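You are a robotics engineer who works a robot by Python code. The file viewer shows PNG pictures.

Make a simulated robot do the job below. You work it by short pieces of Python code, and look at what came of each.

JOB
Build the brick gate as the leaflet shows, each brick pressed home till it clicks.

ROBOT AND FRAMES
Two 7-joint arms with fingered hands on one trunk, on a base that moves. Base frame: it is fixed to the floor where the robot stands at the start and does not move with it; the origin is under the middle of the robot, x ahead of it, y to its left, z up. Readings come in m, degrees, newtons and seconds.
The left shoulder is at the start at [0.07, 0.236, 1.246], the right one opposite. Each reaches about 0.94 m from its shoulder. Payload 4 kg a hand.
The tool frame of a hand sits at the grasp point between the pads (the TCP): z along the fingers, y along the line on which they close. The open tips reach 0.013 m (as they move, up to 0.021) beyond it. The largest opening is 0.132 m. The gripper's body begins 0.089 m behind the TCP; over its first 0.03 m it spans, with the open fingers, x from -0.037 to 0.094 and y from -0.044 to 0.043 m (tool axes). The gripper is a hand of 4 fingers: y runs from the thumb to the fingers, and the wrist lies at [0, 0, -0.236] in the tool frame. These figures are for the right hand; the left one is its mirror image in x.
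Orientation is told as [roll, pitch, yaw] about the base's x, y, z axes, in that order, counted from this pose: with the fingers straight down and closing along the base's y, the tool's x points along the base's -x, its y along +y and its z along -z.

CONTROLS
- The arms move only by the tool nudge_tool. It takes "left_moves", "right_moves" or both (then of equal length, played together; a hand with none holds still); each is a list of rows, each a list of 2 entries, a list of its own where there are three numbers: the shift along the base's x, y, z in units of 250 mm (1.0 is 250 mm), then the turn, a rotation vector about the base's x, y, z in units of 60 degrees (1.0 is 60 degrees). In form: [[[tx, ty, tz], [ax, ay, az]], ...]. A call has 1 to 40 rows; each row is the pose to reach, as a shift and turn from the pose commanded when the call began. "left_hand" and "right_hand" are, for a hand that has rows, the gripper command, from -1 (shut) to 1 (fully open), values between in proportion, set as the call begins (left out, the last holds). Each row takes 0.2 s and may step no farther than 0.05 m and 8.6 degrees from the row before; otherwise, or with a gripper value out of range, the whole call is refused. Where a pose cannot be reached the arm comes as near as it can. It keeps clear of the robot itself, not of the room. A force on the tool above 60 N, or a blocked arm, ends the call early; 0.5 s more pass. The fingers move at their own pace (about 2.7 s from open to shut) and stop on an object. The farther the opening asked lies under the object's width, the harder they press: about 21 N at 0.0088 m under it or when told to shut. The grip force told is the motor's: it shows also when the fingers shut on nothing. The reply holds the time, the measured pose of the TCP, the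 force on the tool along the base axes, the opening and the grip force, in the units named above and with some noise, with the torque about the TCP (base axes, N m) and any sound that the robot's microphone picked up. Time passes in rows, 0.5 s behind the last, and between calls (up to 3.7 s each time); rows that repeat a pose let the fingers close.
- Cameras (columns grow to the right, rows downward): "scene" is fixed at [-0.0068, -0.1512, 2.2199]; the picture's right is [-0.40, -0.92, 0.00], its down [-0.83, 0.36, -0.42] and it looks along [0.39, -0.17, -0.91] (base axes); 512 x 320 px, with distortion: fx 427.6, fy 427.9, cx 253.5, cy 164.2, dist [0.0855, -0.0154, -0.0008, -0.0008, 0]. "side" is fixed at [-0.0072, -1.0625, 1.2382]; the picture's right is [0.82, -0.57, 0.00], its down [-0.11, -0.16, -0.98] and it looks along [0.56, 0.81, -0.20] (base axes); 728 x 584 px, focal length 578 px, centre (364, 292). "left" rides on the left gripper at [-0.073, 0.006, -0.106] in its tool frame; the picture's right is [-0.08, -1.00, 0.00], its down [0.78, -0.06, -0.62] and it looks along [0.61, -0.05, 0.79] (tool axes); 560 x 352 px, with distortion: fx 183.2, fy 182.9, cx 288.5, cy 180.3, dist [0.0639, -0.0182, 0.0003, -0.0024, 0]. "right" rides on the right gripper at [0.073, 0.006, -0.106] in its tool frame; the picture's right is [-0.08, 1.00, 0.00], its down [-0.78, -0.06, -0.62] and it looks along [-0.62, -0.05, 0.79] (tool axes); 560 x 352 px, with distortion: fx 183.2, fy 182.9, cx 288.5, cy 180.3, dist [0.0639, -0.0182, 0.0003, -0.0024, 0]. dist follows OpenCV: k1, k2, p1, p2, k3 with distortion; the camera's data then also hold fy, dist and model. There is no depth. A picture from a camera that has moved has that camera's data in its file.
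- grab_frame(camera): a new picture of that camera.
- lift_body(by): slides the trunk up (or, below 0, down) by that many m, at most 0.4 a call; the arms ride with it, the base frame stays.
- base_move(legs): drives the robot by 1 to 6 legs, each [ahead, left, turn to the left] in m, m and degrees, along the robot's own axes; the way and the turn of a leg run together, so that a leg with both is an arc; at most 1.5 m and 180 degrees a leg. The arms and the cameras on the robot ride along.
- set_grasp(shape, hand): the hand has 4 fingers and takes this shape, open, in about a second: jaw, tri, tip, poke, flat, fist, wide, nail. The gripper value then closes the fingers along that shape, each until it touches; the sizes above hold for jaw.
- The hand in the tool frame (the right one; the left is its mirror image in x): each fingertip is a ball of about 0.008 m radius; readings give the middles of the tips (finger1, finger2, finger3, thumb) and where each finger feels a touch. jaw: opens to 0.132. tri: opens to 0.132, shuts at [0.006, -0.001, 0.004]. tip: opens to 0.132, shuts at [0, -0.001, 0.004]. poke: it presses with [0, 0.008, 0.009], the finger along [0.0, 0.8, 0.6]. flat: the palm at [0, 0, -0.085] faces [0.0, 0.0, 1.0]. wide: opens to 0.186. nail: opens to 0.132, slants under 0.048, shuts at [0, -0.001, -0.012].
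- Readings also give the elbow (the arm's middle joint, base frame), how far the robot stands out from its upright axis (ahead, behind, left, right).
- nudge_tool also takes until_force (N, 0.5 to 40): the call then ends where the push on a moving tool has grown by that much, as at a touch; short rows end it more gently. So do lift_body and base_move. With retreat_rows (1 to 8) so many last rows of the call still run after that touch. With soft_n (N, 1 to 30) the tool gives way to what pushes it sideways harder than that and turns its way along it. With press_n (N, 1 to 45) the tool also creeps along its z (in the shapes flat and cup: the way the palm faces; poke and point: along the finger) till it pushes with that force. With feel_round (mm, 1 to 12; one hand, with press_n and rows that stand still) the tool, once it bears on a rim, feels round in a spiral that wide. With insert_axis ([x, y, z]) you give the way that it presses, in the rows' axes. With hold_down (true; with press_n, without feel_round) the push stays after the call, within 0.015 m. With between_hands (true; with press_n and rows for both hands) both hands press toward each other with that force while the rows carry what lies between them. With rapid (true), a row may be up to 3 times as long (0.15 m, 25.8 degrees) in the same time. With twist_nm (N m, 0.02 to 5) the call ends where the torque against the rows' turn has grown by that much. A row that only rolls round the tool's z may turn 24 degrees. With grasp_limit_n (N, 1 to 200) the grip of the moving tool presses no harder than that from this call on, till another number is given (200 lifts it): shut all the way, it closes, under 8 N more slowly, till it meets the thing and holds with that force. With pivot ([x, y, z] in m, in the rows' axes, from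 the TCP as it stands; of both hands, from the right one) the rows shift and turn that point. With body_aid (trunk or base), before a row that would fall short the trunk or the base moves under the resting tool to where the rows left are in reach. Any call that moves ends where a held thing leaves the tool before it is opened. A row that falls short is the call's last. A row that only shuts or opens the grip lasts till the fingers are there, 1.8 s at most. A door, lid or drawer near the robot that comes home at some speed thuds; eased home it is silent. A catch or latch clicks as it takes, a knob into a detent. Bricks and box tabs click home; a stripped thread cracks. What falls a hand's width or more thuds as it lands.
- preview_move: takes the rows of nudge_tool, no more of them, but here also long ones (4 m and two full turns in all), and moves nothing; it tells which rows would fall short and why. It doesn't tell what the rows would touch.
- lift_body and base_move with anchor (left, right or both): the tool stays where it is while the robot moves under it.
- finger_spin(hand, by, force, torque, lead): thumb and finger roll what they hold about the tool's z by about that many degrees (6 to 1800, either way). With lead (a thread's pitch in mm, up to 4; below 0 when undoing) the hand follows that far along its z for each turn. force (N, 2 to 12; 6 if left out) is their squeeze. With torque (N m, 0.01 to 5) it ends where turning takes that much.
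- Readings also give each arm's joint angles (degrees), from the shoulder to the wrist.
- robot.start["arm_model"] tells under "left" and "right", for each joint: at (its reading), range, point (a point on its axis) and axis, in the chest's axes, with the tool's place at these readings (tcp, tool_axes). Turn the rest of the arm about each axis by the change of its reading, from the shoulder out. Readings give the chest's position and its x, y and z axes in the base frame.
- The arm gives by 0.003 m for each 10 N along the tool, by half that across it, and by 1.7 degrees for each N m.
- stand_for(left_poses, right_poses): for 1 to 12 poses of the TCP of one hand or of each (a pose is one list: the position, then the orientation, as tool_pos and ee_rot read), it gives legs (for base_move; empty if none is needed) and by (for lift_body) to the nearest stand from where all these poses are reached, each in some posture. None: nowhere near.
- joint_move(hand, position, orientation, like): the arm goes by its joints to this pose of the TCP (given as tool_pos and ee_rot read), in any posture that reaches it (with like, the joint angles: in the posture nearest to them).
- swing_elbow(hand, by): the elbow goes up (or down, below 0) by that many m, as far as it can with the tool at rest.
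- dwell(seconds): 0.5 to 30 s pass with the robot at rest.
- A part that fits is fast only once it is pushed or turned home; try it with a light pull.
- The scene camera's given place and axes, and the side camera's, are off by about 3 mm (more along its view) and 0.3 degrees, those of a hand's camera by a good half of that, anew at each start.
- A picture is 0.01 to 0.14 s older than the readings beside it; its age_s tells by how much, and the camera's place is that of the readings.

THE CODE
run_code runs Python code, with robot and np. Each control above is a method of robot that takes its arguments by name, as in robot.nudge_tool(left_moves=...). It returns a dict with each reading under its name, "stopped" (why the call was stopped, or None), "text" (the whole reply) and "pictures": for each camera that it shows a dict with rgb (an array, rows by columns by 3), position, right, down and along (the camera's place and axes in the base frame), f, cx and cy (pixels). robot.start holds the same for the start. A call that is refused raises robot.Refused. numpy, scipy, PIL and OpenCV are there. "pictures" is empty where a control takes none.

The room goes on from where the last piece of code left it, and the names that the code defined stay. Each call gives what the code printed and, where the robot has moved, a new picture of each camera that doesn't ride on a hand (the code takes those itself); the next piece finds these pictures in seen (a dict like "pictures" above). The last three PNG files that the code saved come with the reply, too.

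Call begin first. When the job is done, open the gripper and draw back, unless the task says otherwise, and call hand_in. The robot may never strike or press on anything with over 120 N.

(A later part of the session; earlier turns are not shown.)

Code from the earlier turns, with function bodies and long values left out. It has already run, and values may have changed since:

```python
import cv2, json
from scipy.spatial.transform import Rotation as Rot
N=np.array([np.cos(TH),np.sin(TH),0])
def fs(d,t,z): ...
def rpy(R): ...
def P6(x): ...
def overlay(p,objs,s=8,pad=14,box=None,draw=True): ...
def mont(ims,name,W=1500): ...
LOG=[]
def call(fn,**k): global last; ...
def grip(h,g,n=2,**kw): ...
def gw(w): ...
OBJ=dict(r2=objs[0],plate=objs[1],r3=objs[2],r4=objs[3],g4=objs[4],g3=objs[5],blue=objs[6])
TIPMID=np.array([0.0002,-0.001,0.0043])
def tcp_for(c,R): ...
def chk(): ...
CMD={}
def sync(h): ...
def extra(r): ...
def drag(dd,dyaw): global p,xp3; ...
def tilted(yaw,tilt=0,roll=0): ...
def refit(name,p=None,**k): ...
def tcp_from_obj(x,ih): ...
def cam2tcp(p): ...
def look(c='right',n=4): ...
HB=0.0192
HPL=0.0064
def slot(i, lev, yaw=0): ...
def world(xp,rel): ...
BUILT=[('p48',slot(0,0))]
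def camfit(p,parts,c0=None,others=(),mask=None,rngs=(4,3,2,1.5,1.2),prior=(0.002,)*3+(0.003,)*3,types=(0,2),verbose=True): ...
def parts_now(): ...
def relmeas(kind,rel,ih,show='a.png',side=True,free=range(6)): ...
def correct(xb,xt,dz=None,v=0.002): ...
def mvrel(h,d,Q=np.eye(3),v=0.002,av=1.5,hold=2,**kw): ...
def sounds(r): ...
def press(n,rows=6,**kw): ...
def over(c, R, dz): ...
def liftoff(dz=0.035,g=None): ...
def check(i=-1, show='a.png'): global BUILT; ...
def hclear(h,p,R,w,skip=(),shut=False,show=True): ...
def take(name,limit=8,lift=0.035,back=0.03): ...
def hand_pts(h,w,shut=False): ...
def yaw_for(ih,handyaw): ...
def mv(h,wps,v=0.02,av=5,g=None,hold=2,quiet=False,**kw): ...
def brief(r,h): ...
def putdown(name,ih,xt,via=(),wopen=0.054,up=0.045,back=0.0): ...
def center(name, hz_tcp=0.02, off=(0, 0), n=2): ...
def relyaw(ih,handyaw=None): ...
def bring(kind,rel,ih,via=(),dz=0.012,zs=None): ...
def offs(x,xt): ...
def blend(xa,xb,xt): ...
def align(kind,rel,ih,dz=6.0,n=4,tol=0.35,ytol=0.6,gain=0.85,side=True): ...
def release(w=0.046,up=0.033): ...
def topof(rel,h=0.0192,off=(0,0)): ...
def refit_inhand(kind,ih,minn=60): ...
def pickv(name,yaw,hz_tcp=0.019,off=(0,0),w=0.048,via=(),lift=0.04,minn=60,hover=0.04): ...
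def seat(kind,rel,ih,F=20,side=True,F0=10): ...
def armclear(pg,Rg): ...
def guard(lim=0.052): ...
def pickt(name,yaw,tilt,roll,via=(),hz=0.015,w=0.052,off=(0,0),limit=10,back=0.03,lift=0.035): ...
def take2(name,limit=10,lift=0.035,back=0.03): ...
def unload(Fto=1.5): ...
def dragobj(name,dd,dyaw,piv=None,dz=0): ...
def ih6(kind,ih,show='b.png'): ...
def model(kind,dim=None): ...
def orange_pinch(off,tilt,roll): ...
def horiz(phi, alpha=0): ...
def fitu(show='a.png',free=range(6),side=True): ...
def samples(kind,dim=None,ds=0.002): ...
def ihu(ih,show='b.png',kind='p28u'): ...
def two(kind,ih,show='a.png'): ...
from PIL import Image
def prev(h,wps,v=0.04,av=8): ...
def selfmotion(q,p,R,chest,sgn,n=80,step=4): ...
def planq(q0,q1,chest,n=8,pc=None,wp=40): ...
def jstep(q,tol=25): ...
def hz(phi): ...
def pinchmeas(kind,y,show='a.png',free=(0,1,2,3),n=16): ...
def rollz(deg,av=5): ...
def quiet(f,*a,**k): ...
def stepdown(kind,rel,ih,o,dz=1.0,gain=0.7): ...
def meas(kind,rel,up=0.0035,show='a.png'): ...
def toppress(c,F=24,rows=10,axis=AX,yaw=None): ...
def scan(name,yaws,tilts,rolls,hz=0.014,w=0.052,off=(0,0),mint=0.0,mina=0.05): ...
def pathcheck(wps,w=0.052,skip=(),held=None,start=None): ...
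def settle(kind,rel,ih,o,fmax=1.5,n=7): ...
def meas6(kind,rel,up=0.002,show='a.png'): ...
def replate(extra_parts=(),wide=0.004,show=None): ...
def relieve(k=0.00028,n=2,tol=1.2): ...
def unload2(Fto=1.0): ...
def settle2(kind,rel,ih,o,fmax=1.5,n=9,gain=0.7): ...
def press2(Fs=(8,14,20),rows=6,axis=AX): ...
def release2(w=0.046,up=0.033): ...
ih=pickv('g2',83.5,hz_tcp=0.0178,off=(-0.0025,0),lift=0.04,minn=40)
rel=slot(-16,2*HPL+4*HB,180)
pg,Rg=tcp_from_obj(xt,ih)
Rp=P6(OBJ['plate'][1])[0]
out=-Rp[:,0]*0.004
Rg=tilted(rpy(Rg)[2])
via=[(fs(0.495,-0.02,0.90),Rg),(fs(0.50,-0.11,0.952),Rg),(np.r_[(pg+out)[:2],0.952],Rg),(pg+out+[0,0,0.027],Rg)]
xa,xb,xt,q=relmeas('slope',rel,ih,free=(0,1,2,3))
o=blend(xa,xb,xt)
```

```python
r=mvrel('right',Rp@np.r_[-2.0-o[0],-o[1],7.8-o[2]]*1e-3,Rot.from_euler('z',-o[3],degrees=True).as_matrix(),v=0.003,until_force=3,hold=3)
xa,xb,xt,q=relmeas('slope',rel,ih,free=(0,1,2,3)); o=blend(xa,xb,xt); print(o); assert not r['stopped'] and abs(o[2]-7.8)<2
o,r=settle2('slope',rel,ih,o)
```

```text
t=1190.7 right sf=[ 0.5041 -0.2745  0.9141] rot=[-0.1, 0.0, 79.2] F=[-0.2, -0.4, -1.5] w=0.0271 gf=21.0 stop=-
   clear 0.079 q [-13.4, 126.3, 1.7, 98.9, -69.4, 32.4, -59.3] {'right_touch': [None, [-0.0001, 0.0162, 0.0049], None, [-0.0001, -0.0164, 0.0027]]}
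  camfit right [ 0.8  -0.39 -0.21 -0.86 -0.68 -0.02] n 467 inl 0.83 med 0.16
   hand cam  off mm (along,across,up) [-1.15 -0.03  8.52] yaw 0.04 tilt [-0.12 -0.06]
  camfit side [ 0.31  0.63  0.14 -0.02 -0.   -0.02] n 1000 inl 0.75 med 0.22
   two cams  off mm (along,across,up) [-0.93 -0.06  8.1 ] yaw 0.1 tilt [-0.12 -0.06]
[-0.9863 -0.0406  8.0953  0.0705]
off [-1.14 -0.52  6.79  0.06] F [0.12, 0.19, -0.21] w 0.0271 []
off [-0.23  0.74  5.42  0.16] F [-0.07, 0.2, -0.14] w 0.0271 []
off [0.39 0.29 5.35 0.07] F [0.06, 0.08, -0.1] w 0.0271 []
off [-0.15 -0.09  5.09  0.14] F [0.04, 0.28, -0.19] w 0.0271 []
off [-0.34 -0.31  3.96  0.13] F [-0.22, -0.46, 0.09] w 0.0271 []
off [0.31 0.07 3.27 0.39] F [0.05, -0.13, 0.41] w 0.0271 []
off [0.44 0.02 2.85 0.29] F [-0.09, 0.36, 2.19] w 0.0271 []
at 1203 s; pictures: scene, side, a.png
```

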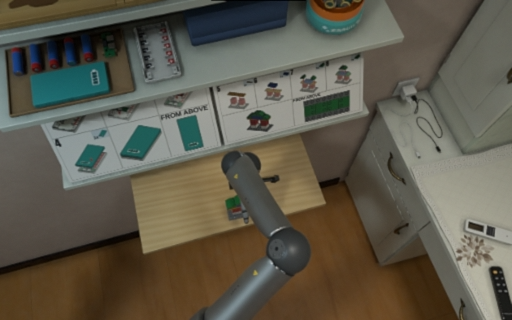

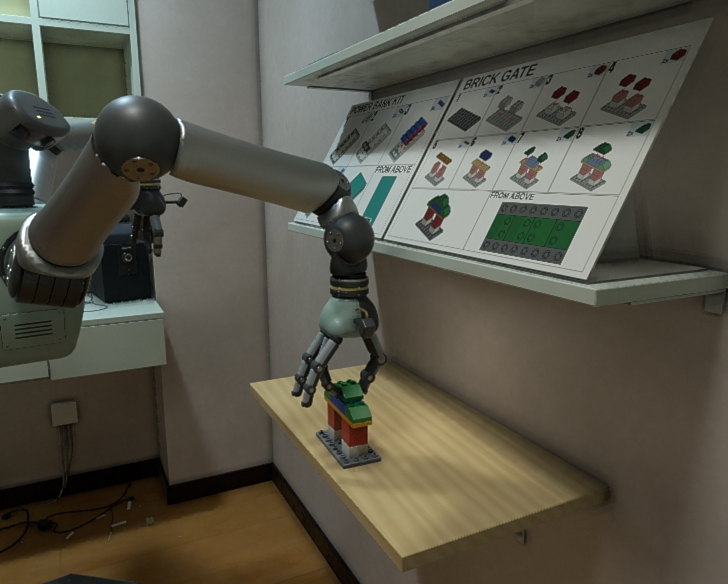

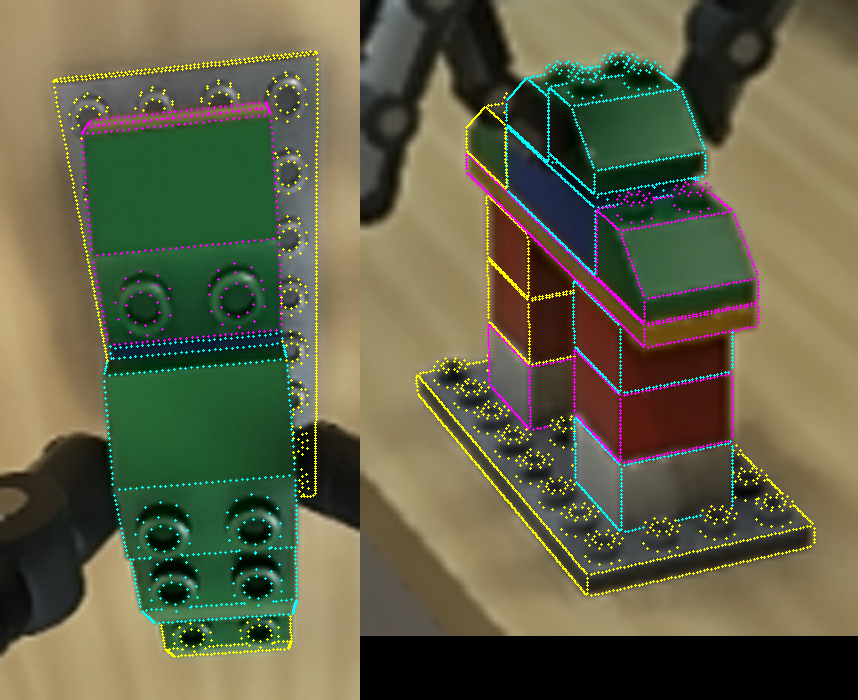

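```python
h=press2(); print(h)
_=relmeas('slope',rel,ih,free=(0,1,2,3))
```

```text
t=1204.2 right sf=[ 0.5045 -0.2738  0.9068] rot=[0.1, 0.1, 78.6] F=[0.0, 1.4, 7.1] w=0.0272 gf=21.1 stop=-
    [-0.49, 0.02, 6.0] [-0.04, 0.03, 0.05] {'right_touch': [None, [-0.0001, 0.016, 0.0045], None, [-0.0002, -0.0159, 0.0029]]} SOUND []
   F [0.07 1.16 6.43]
t=1206.1 right sf=[ 0.5054 -0.2722  0.9033] rot=[0.0, 0.1, 78.6] F=[-0.1, 0.4, 12.5] w=0.0276 gf=20.7 stop=-
    [-0.32, 0.71, 10.69] [0.01, 0.05, 0.04] {'right_touch': [None, [0.0, 0.0157, 0.0049], None, [-0.0005, -0.0153, 0.0024]], 'heard': 'click'} SOUND ['heard: click']
   F [-0.4   0.12 12.56]
['heard: click']
  camfit right [-1.05  0.73  0.02 -1.52  2.11 -4.17] n 461 inl 0.77 med 0.2
   hand cam  off mm (along,across,up) [ 0.72 -0.05 -1.39] yaw 0.04 tilt [-0.07 -0.14]
  camfit side [ 0.28  0.33 -0.27 -0.06 -0.09 -0.06] n 994 inl 0.74 med 0.23
   two cams  off mm (along,across,up) [ 0.19  0.03 -0.53] yaw -0.26 tilt [-0.07 -0.14]
at 1207 s; pictures: scene, side, a.png
```

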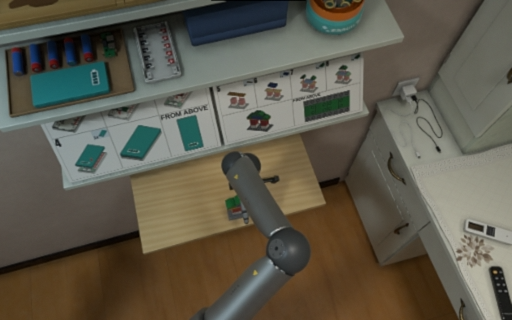

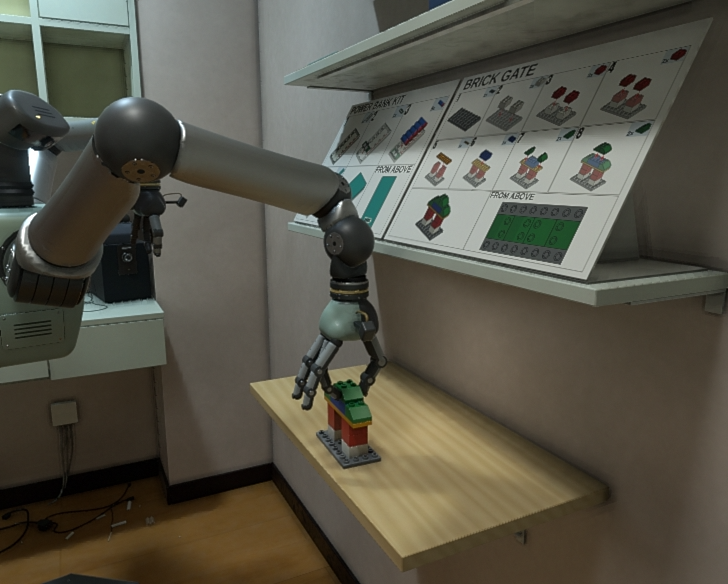

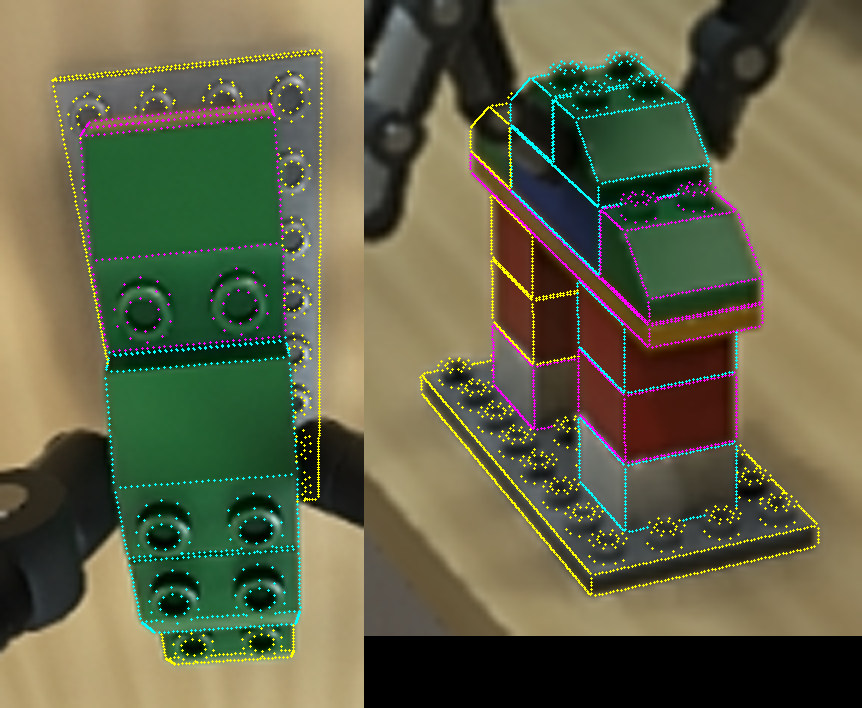

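```python
BUILT.append(('slope',rel)); unload2(); replate(wide=0)
ps0=look('side',8)
r=mvrel('right',[0,0,0.006],v=0.001,until_force=4,hold=3); print(r.get('right_mean force'),sounds(r))
ps=look('side',8)
mont([overlay(ps0,parts_now(),s=6,pad=14),overlay(ps,parts_now(),s=6,pad=14),overlay(ps,[(k,x+[0,0,0.005,0,0,0]) for k,x in parts_now()],s=6,pad=14)],'a.png',W=1900)
```

```text
F [-0.38  0.05 13.51]
   F [-0.11  0.76  9.07]
   F [ 0.18 -0.39  2.66]
   F [-0.18  0.24  0.7 ]
  plate moved [-0.32  0.3   0.   -1.05] [ 0.5049 -0.2611  0.7977] 78.55 1116
t=1214.1 right sf=[ 0.5045 -0.2735  0.9102] rot=[0.1, 0.0, 78.5] F=[-0.3, 0.4, -1.5] w=0.0274 gf=20.5 stop=-
   clear 0.079 q [-13.8, 126.2, 1.8, 99.0, -69.1, 32.3, -58.3] {'right_touch': [None, [0.0005, 0.0164, 0.005], None, [-0.0001, -0.0161, 0.0034]]}
[-0.49, -0.11, -0.75] []
at 1214 s; pictures: scene, side, a.png
```

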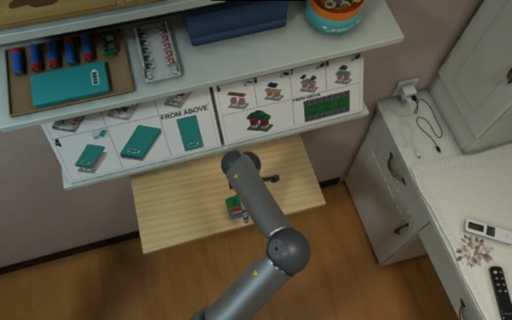

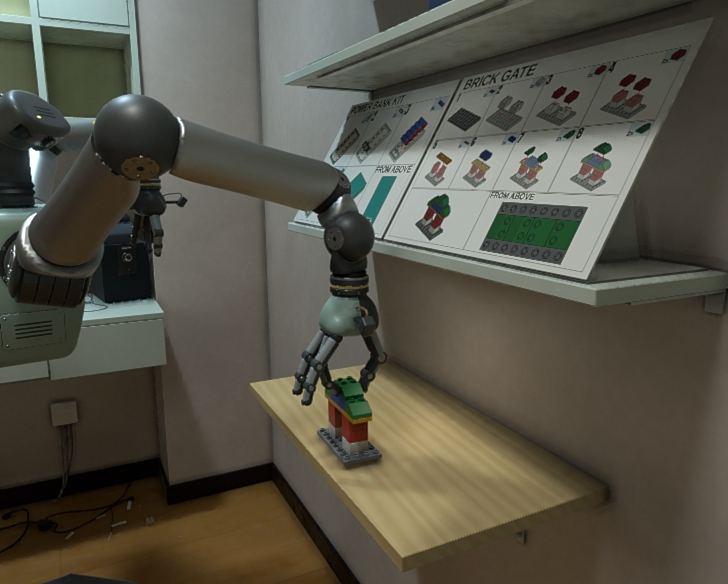

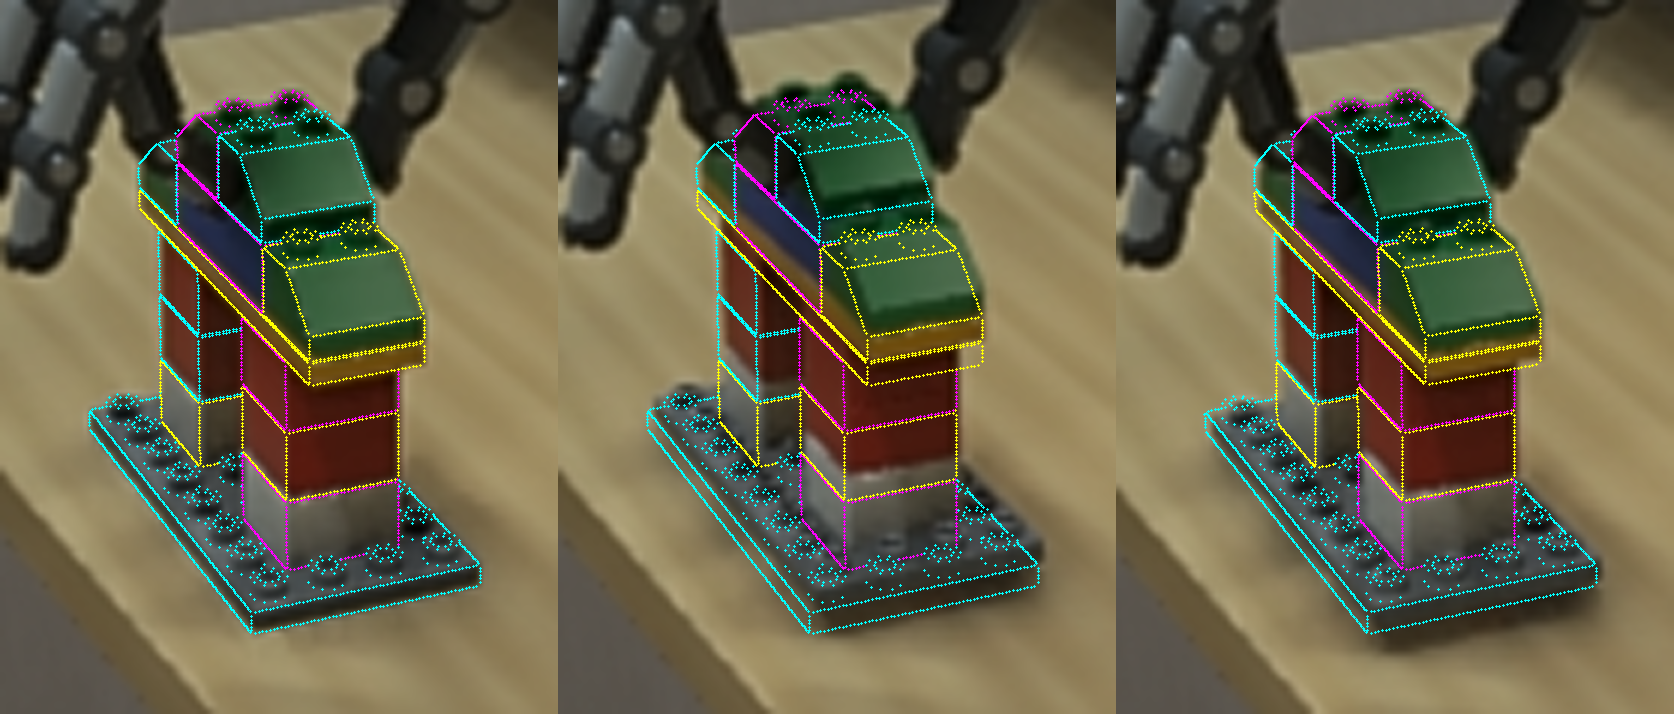

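```python
tp,Rt=CMD['right']; xp=OBJ['plate'][1].copy(); Q=Rot.from_euler('z',9,degrees=True).as_matrix(); c=np.r_[xp[:2],tp[2]]
r=mv('right',[(c+Q@(tp-c),Q@Rt)],v=0.002,av=1.0)
r=mvrel('right',[0,0,-0.009],v=0.0008,until_force=3); assert r['stopped']
xp[3]+=9; OBJ['plate']=('p48',xp)
r=grip('right',gw(0.048),n=4); print(extra(r),sounds(r)); sync('right')
r=mvrel('right',[0,0,0.045],v=0.006)
replate(show='a.png')
```

```text
t=1216.8 right sf=[ 0.5071 -0.2739  0.9101] rot=[0.1, -0.1, 87.5] F=[-0.1, -0.2, -0.8] w=0.0274 gf=21.1 stop=-
   clear 0.077 q [-14.1, 127.3, 0.8, 98.8, -67.5, 33.1, -67.0] {'right_touch': [None, [0.0002, 0.0167, 0.0053], None, [-0.0001, -0.0162, 0.0034]]}
t=1219.8 right sf=[ 0.5065 -0.2734  0.9046] rot=[0.2, -0.1, 87.5] F=[-0.2, 1.0, 0.5] w=0.0274 gf=20.6 stop=stopped in row 12 (right hand): the force on the tool changed by as mu
   clear 0.077 q [-14.7, 126.9, 0.8, 99.0, -67.1, 32.5, -66.7] {'right_touch': [None, [0.0003, 0.0159, 0.0049], None, [-0.0003, -0.0164, 0.0029]]}
{} []
t=1224.5 right sf=[ 0.5075 -0.2737  0.9494] rot=[0.1, -0.1, 87.5] F=[-0.5, -0.3, 0.9] w=0.0487 gf=0.1 stop=-
   clear 0.076 q [-12.1, 130.7, 1.0, 96.6, -70.2, 37.7, -69.3] {}
  plate moved [-0.26 -0.54  0.    0.05] [ 0.5047 -0.2617  0.7977] 87.59 1203
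at 1225 s; pictures: scene, side, a.png
```

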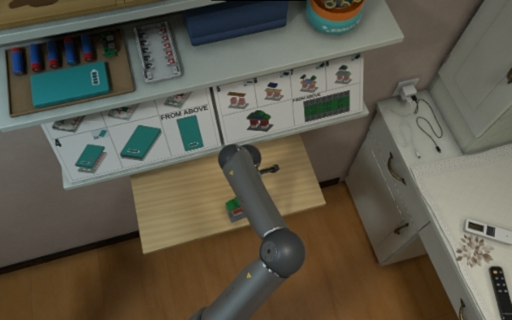

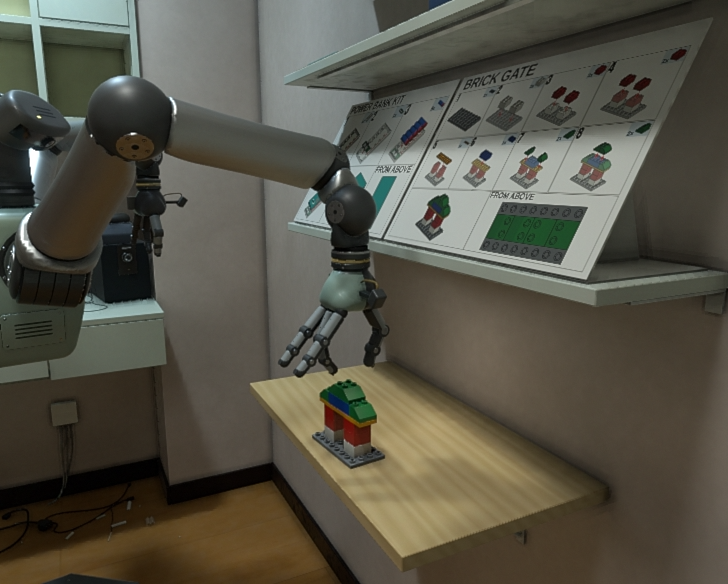

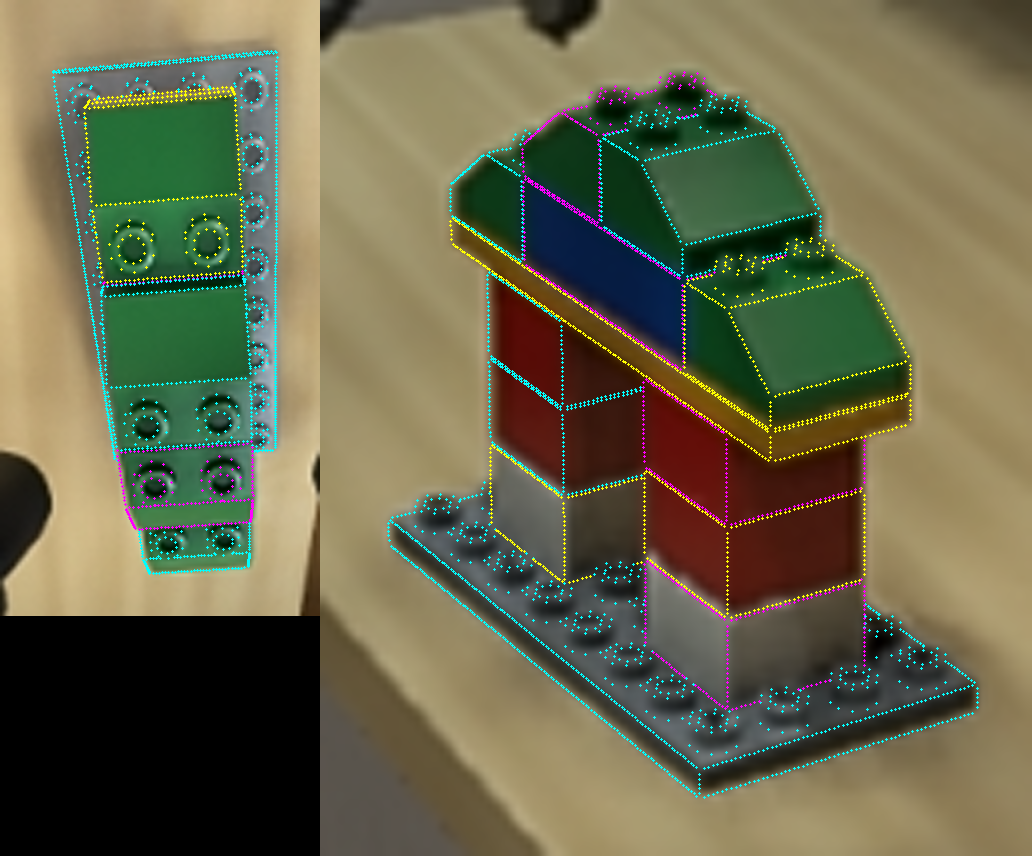

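```python
xp=OBJ['plate'][1]; Rp=P6(xp)[0]; Rq=tilted(xp[3]+90,52,0)
c0=xp[:3]+Rp@[0,0.016+0.022,0.029]; p0=tcp_for(c0,Rq); push=0.149+0.010
via=[(fs(0.44,-0.27,0.955),tilted(130)),(fs(0.42,-0.265,0.93),tilted(xp[3]+90,30)),(p0-0.025*N+[0,0,0.03],Rq),(p0,Rq)]
pathcheck(via,w=0.048); pathcheck([(p0+push*N,Rq)],w=0.048,start=via[-1])
print(prev('right',via+[(p0+push*N,Rq)]))
```

```text
to [ 0.44  -0.27   0.955] [('gate', 27), ('plate', 128), ('table', 139)] arm 0.077 ik 0.0 [   4.  132.  -11.  110.  -67.   37. -108.]
  to [ 0.42  -0.265  0.93 ] [('gate', 38), ('plate', 119), ('table', 120)] arm 0.145 ik 0.0 [  44.  136.  -50.  134.  -40.   13. -154.]
  to [ 0.439 -0.267  0.859] [('gate', 38), ('table', 41), ('plate', 48)] arm 0.234 ik 0.0 [  13.  136.  -79.  137.   31.   -7. -172.]
  to [ 0.464 -0.267  0.829] [('plate', 10), ('gate', 10), ('table', 11)] arm 0.288 ik 0.0 [   9.  129.  -74.  132.   29.  -11. -172.]
  to [ 0.623 -0.267  0.829] [('gate', -42), ('plate', 9), ('table', 11)] arm 0.197 ik 0.0 [   6.  109.  -39.  112.   -4.  -11. -163.]
every row is in reach
right fingertips at the last pose, as now bent (base frame): [[0.58, -0.45, 0.853], [0.581, -0.382, 0.826], [0.55, -0.452, 0.818], [0.582, -0.316, 0.827]]
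at 1225 s; pictures: scene, side
```

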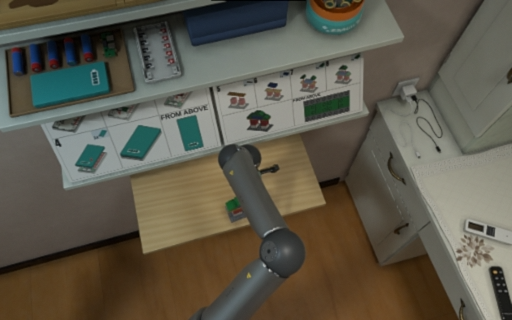

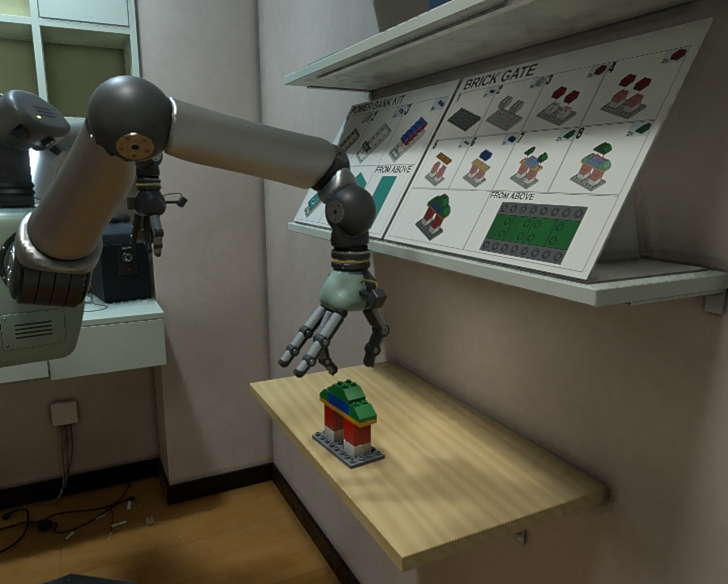

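```python
r=mv('right',via[:2],v=0.015,av=5,g=gw(0.048))
r=mv('right',via[2:3],v=0.01,av=4,until_force=6)
r=mv('right',via[3:],v=0.005,until_force=3); print(r['right_fingertips'])
p=look(); ps=look('side',6); mont([overlay(p,parts_now(),s=3,pad=40),overlay(ps,parts_now(),s=6,pad=40)],'a.png',W=1900)
```

```text
t=1229.4 right sf=[ 0.4205 -0.2637  0.9301] rot=[0.0, 30.2, 177.7] F=[0.0, -0.2, 0.8] w=0.0487 gf=0.0 stop=-
   clear 0.233 q [47.0, 134.9, -50.4, 134.5, -42.8, 13.0, -154.2] {}
t=1233.4 right sf=[ 0.4395 -0.2668  0.859 ] rot=[-0.2, 51.8, 177.7] F=[-0.2, 0.1, 0.2] w=0.0487 gf=0.1 stop=-
   clear 0.289 q [14.0, 136.2, -79.1, 137.0, 29.9, -6.7, -172.4] {}
t=1235.9 right sf=[ 0.4618 -0.2663  0.8295] rot=[-0.1, 51.7, 177.7] F=[-0.2, 0.7, -0.1] w=0.0487 gf=0.0 stop=-
   clear 0.296 q [10.3, 129.4, -74.6, 133.0, 29.3, -10.5, -172.4] {}
[[0.0228, 0.0999, -0.0109], [0.0006, 0.0325, 0.0042], [-0.0225, 0.1027, -0.0121], [0.0, -0.0342, 0.0039]]
at 1236 s; pictures: scene, side, a.png
```

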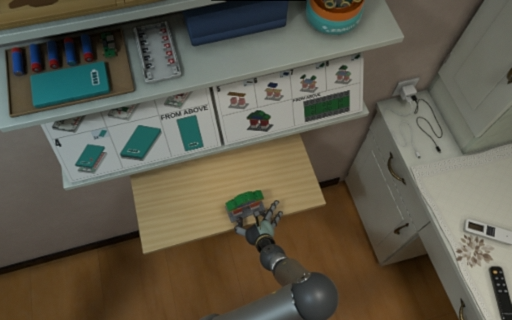

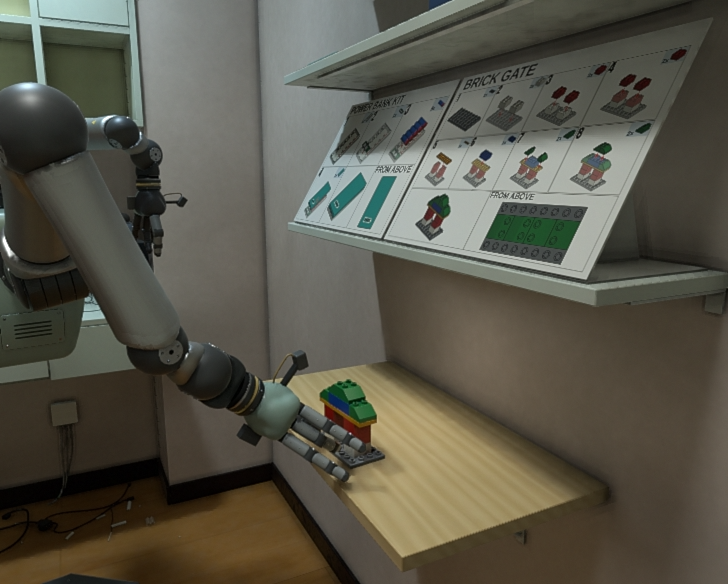

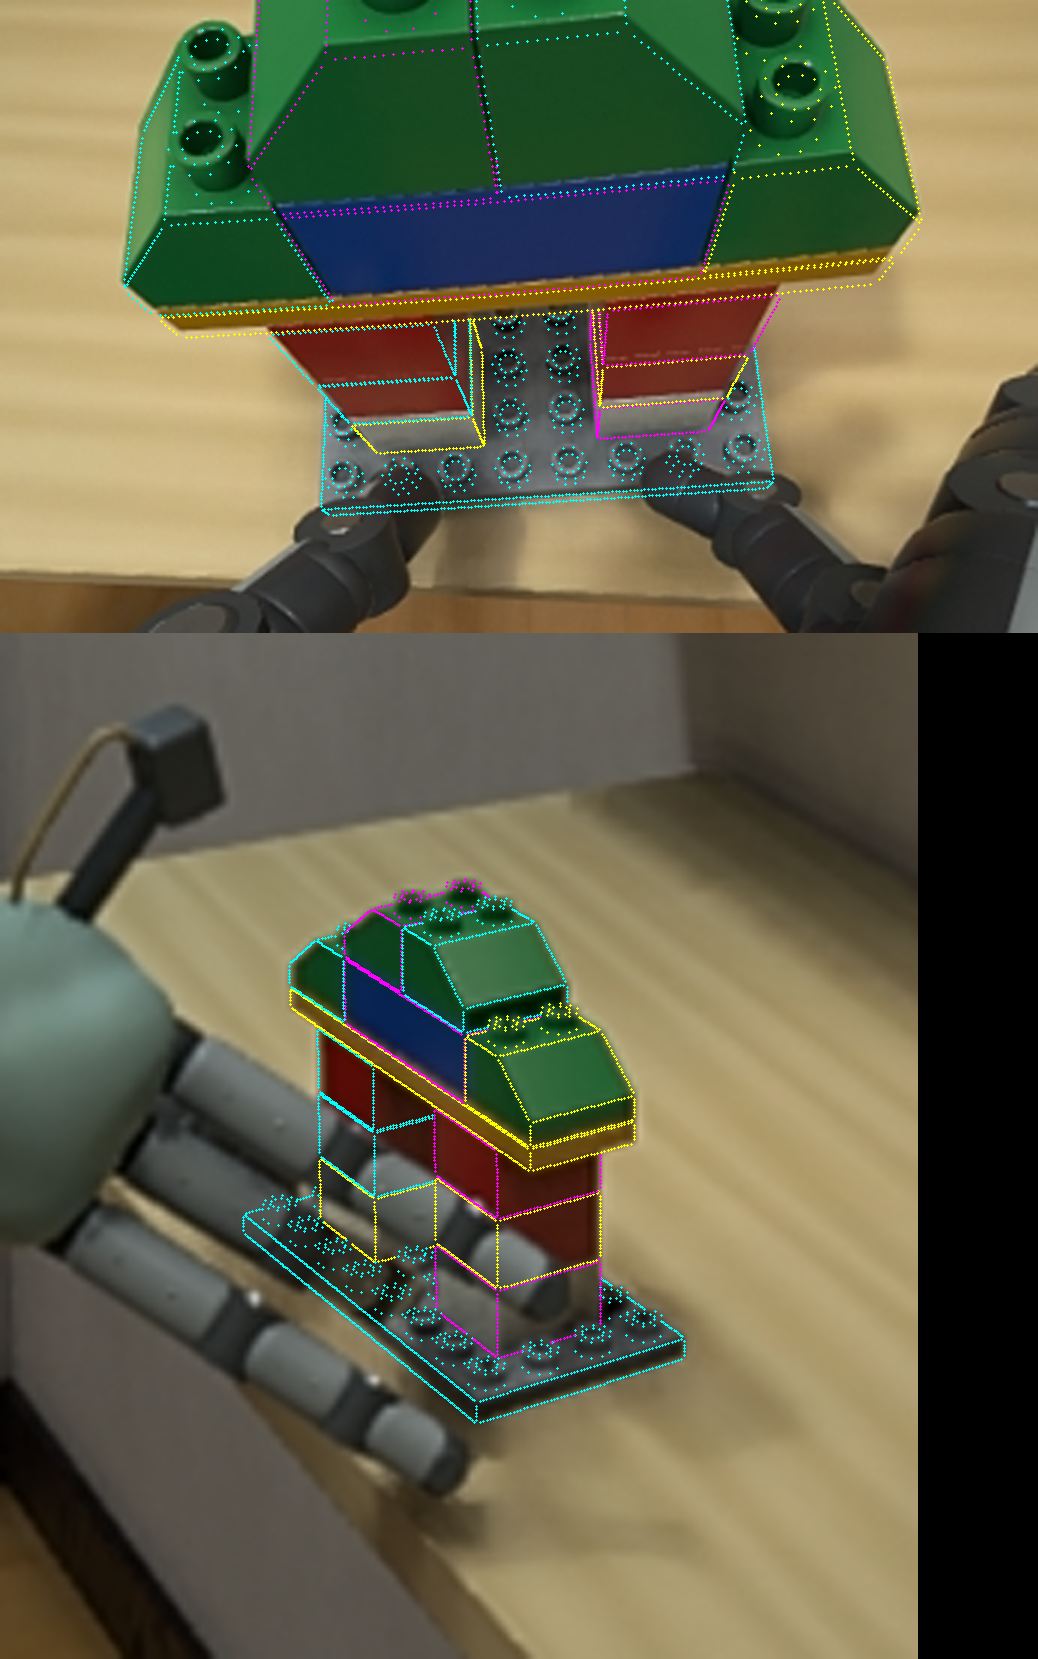

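```python
r=mvrel('right',[0,0,-0.004],v=0.002,quiet=True)
r=mvrel('right',0.027*N,v=0.002,until_force=4); print(r.get('right_mean force'),sounds(r))
x=OBJ['plate'][1].copy(); x[:3]+=0.014*N; OBJ['plate']=('p48',x); replate(show='a.png')
```

```text
t=1241.2 right sf=[ 0.4894 -0.267   0.825 ] rot=[-0.1, 51.7, 177.7] F=[-0.7, -0.2, -0.3] w=0.0487 gf=0.1 stop=-
   clear 0.282 q [6.2, 127.1, -67.7, 129.8, 27.0, -12.1, -169.0] {}
[-0.15, 0.1, 0.08] []
  plate moved [4.17 0.79 0.   0.14] [ 0.5228 -0.2603  0.7977] 87.74 811
at 1241 s; pictures: scene, side, a.png
```

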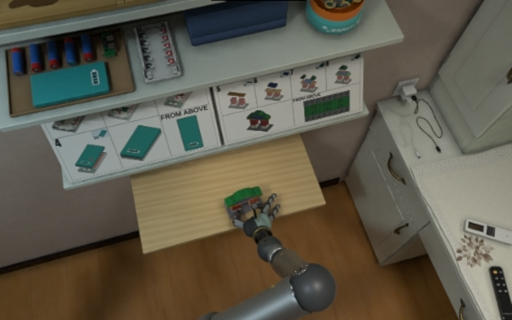

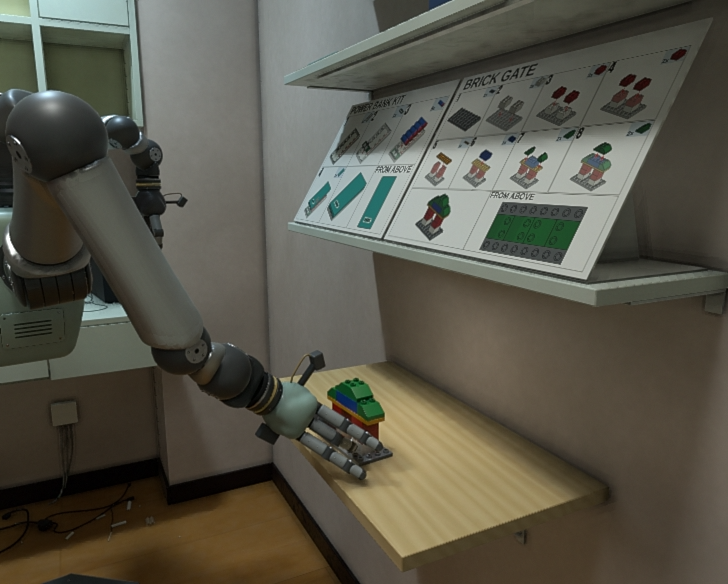

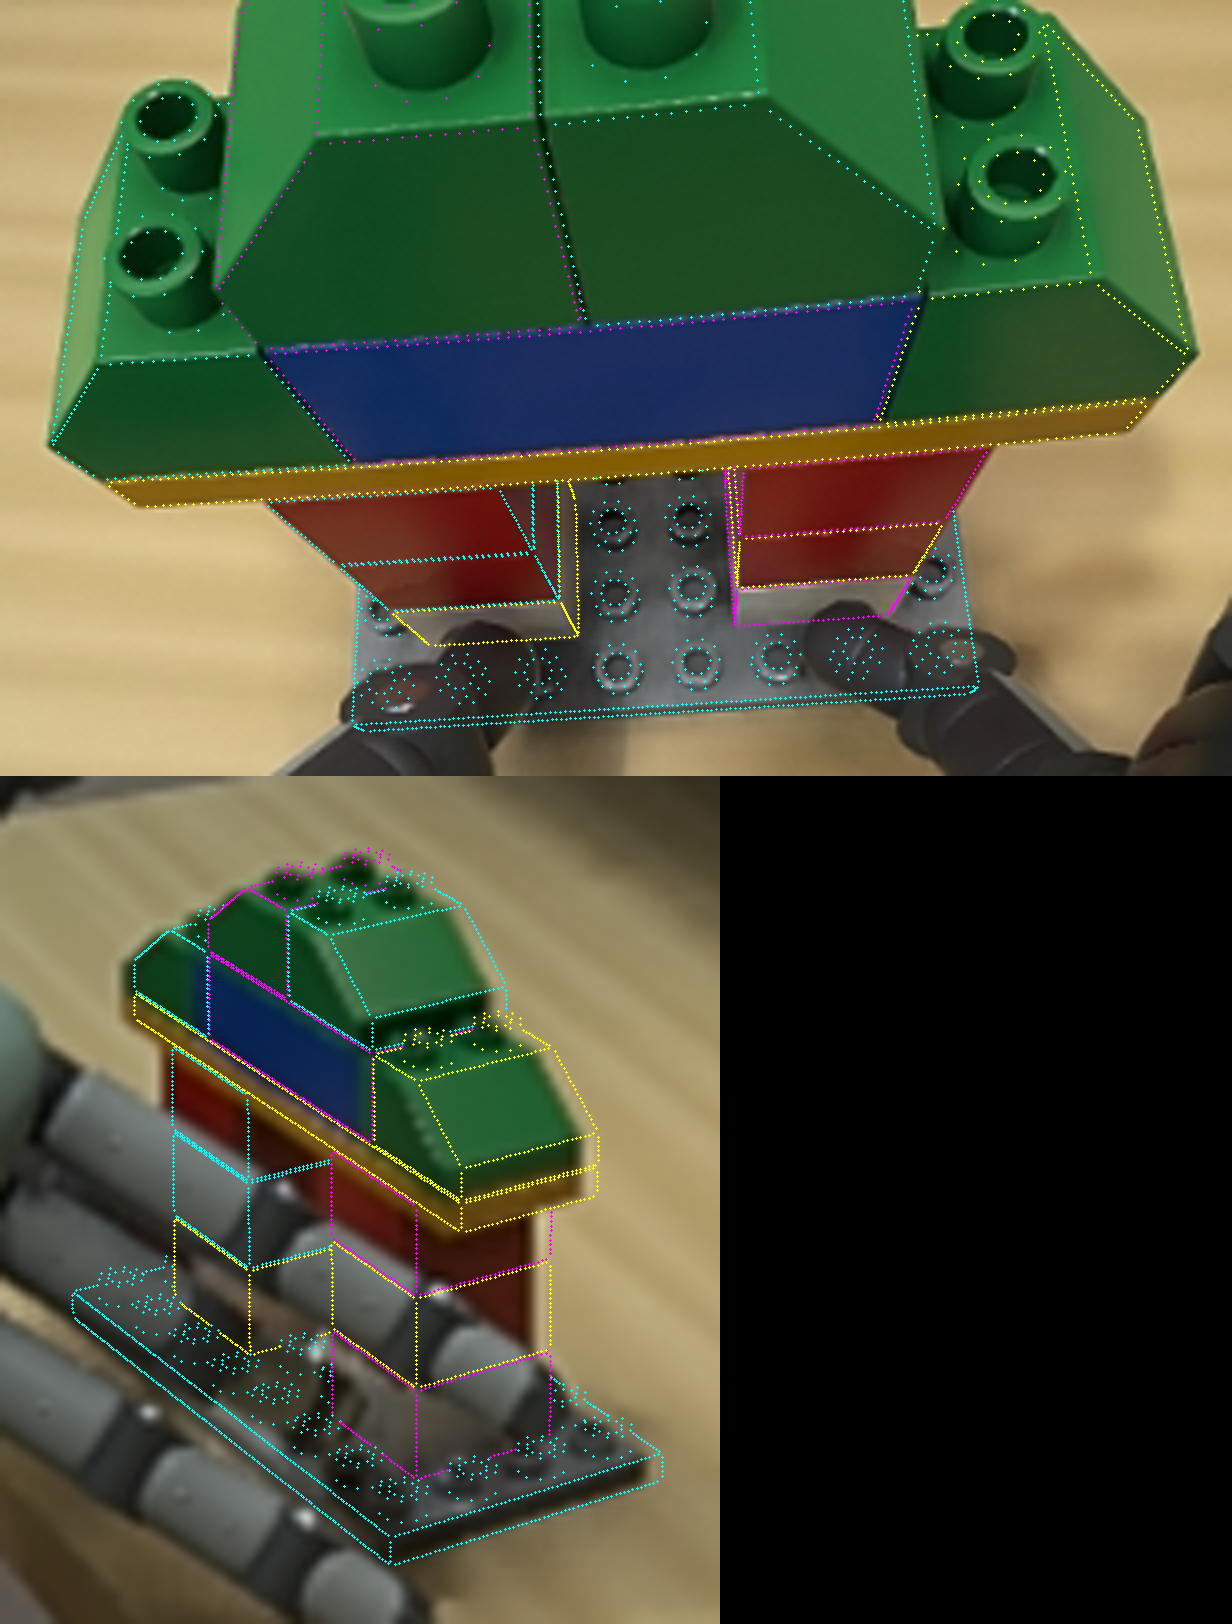

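```python
for i in range(2):
    r=mvrel('right',0.065*N,v=0.004,until_force=5); print(r.get('right_mean force'),sounds(r)); assert not r['stopped']; guard(0.08)
r=mvrel('right',-0.03*N,v=0.005,quiet=True)
r=mvrel('right',-0.07*N+[0,0,0.02],v=0.012)
x=OBJ['plate'][1].copy(); x[:3]+=0.128*N; OBJ['plate']=('p48',x); replate(show='a.png')
```

```text
t=1245.6 right sf=[ 0.5539 -0.2667  0.8247] rot=[-0.1, 51.7, 177.7] F=[-0.6, 0.5, -0.3] w=0.0487 gf=0.1 stop=-
   clear 0.242 q [3.1, 121.5, -53.3, 122.3, 15.4, -12.5, -162.7] {}
[-0.85, 0.18, 0.08] []
t=1250.0 right sf=[ 0.6189 -0.2664  0.8257] rot=[-0.2, 51.7, 177.7] F=[-0.8, 0.9, -0.3] w=0.0487 gf=0.0 stop=-
   clear 0.202 q [-3.4, 114.7, -36.6, 113.0, 3.9, -10.7, -159.5] {}
[-0.4, -0.01, -0.17] []
t=1254.4 right sf=[ 0.5188 -0.2666  0.8453] rot=[-0.1, 51.7, 177.7] F=[0.3, -1.3, -0.3] w=0.0487 gf=0.1 stop=-
   clear 0.248 q [6.6, 128.0, -60.7, 127.5, 20.3, -10.9, -163.3] {}
  plate moved [ 0.49  4.97  0.   -0.26] [ 0.6506 -0.2553  0.7977] 87.47 1065
at 1254 s; pictures: scene, side, a.png
```

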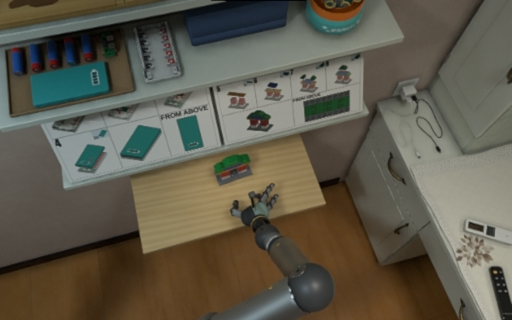

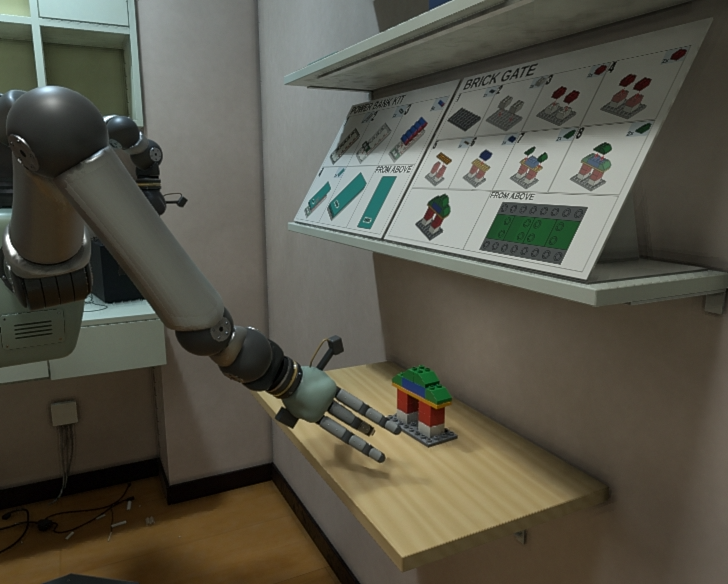

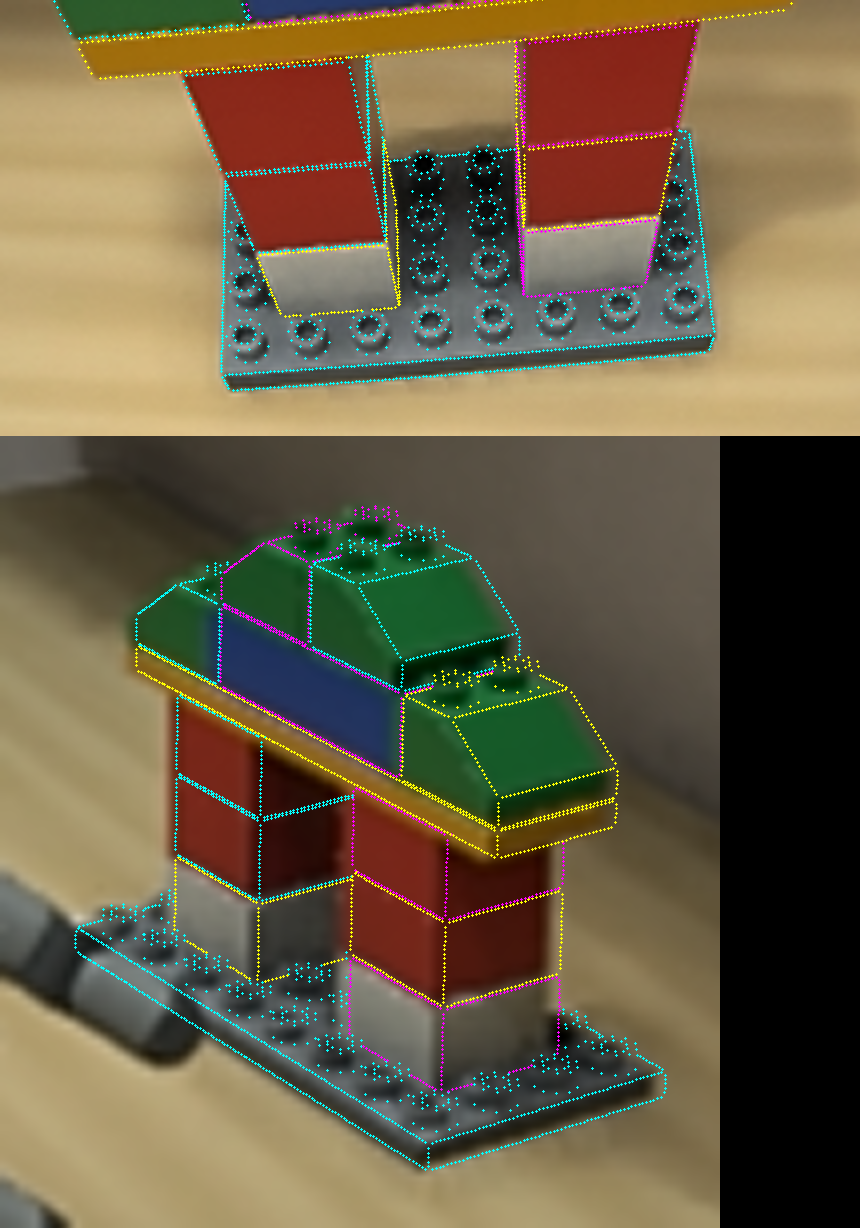

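```python
r=mvrel('right',-0.03*N+[0,0,0.05],v=0.015,g=1.0)
r=call('base_move',legs=[[-0.2,0.02,0]]); CMD.clear(); print(r['stopped'],r['robot x, y, heading'],sounds(r))
r=call('dwell',seconds=2); brief(r,'right'); print(sounds(r))
ps=look('side',10); im=np.clip(ps['rgb'],0,255).astype(np.uint8)
a=cv2.resize(im[352:460,372:480],None,fx=7,fy=7,interpolation=cv2.INTER_CUBIC); b=cv2.resize(im[115:280,395:640],None,fx=4.58,fy=4.58,interpolation=cv2.INTER_CUBIC)
Image.fromarray(np.concatenate([a,cv2.resize(b,(b.shape[1],a.shape[0]))],1)).save('a.png')
st=robot.start['pictures']; sc=robot.grab_frame(camera='scene')['pictures']['scene']['rgb']
Image.fromarray(cv2.resize(np.concatenate([np.asarray(st['scene']['rgb']),np.asarray(sc)],1).astype(np.uint8),None,fx=1.9,fy=1.9,interpolation=cv2.INTER_CUBIC)).save('b.png')
print([(l[2]['time_s'],l[2]['heard']) for l in LOG if 'heard' in l[2]])
```

```text
t=1256.1 right sf=[ 0.4903 -0.266   0.8957] rot=[-0.1, 51.7, 177.7] F=[0.1, 0.1, -0.2] w=0.1311 gf=0.0 stop=-
   clear 0.227 q [11.7, 138.9, -65.4, 133.3, 21.8, -6.1, -160.6] {}
None [-0.1788, 0.2158, 0.4] []
t=1260.2 right sf=[ 0.2894 -0.2736  0.8946] rot=[-0.3, 51.8, 177.9] F=[0.2, 0.2, 0.1] w=0.1311 gf=0.0 stop=-
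[]
[(195.8, 'click'), (281.0, 'click'), (321.2, 'click'), (352.1, 'click'), (402.8, 'click'), (462.7, 'click'), (599.9, 'pop, click'), (811.1, 'click'), (948.0, 'click'), (1000.3, 'click'), (1044.3, 'click'), (1111.7, 'click'), (1206.1, 'click')]
at 1260 s; pictures: scene, side, a.png, b.png
```

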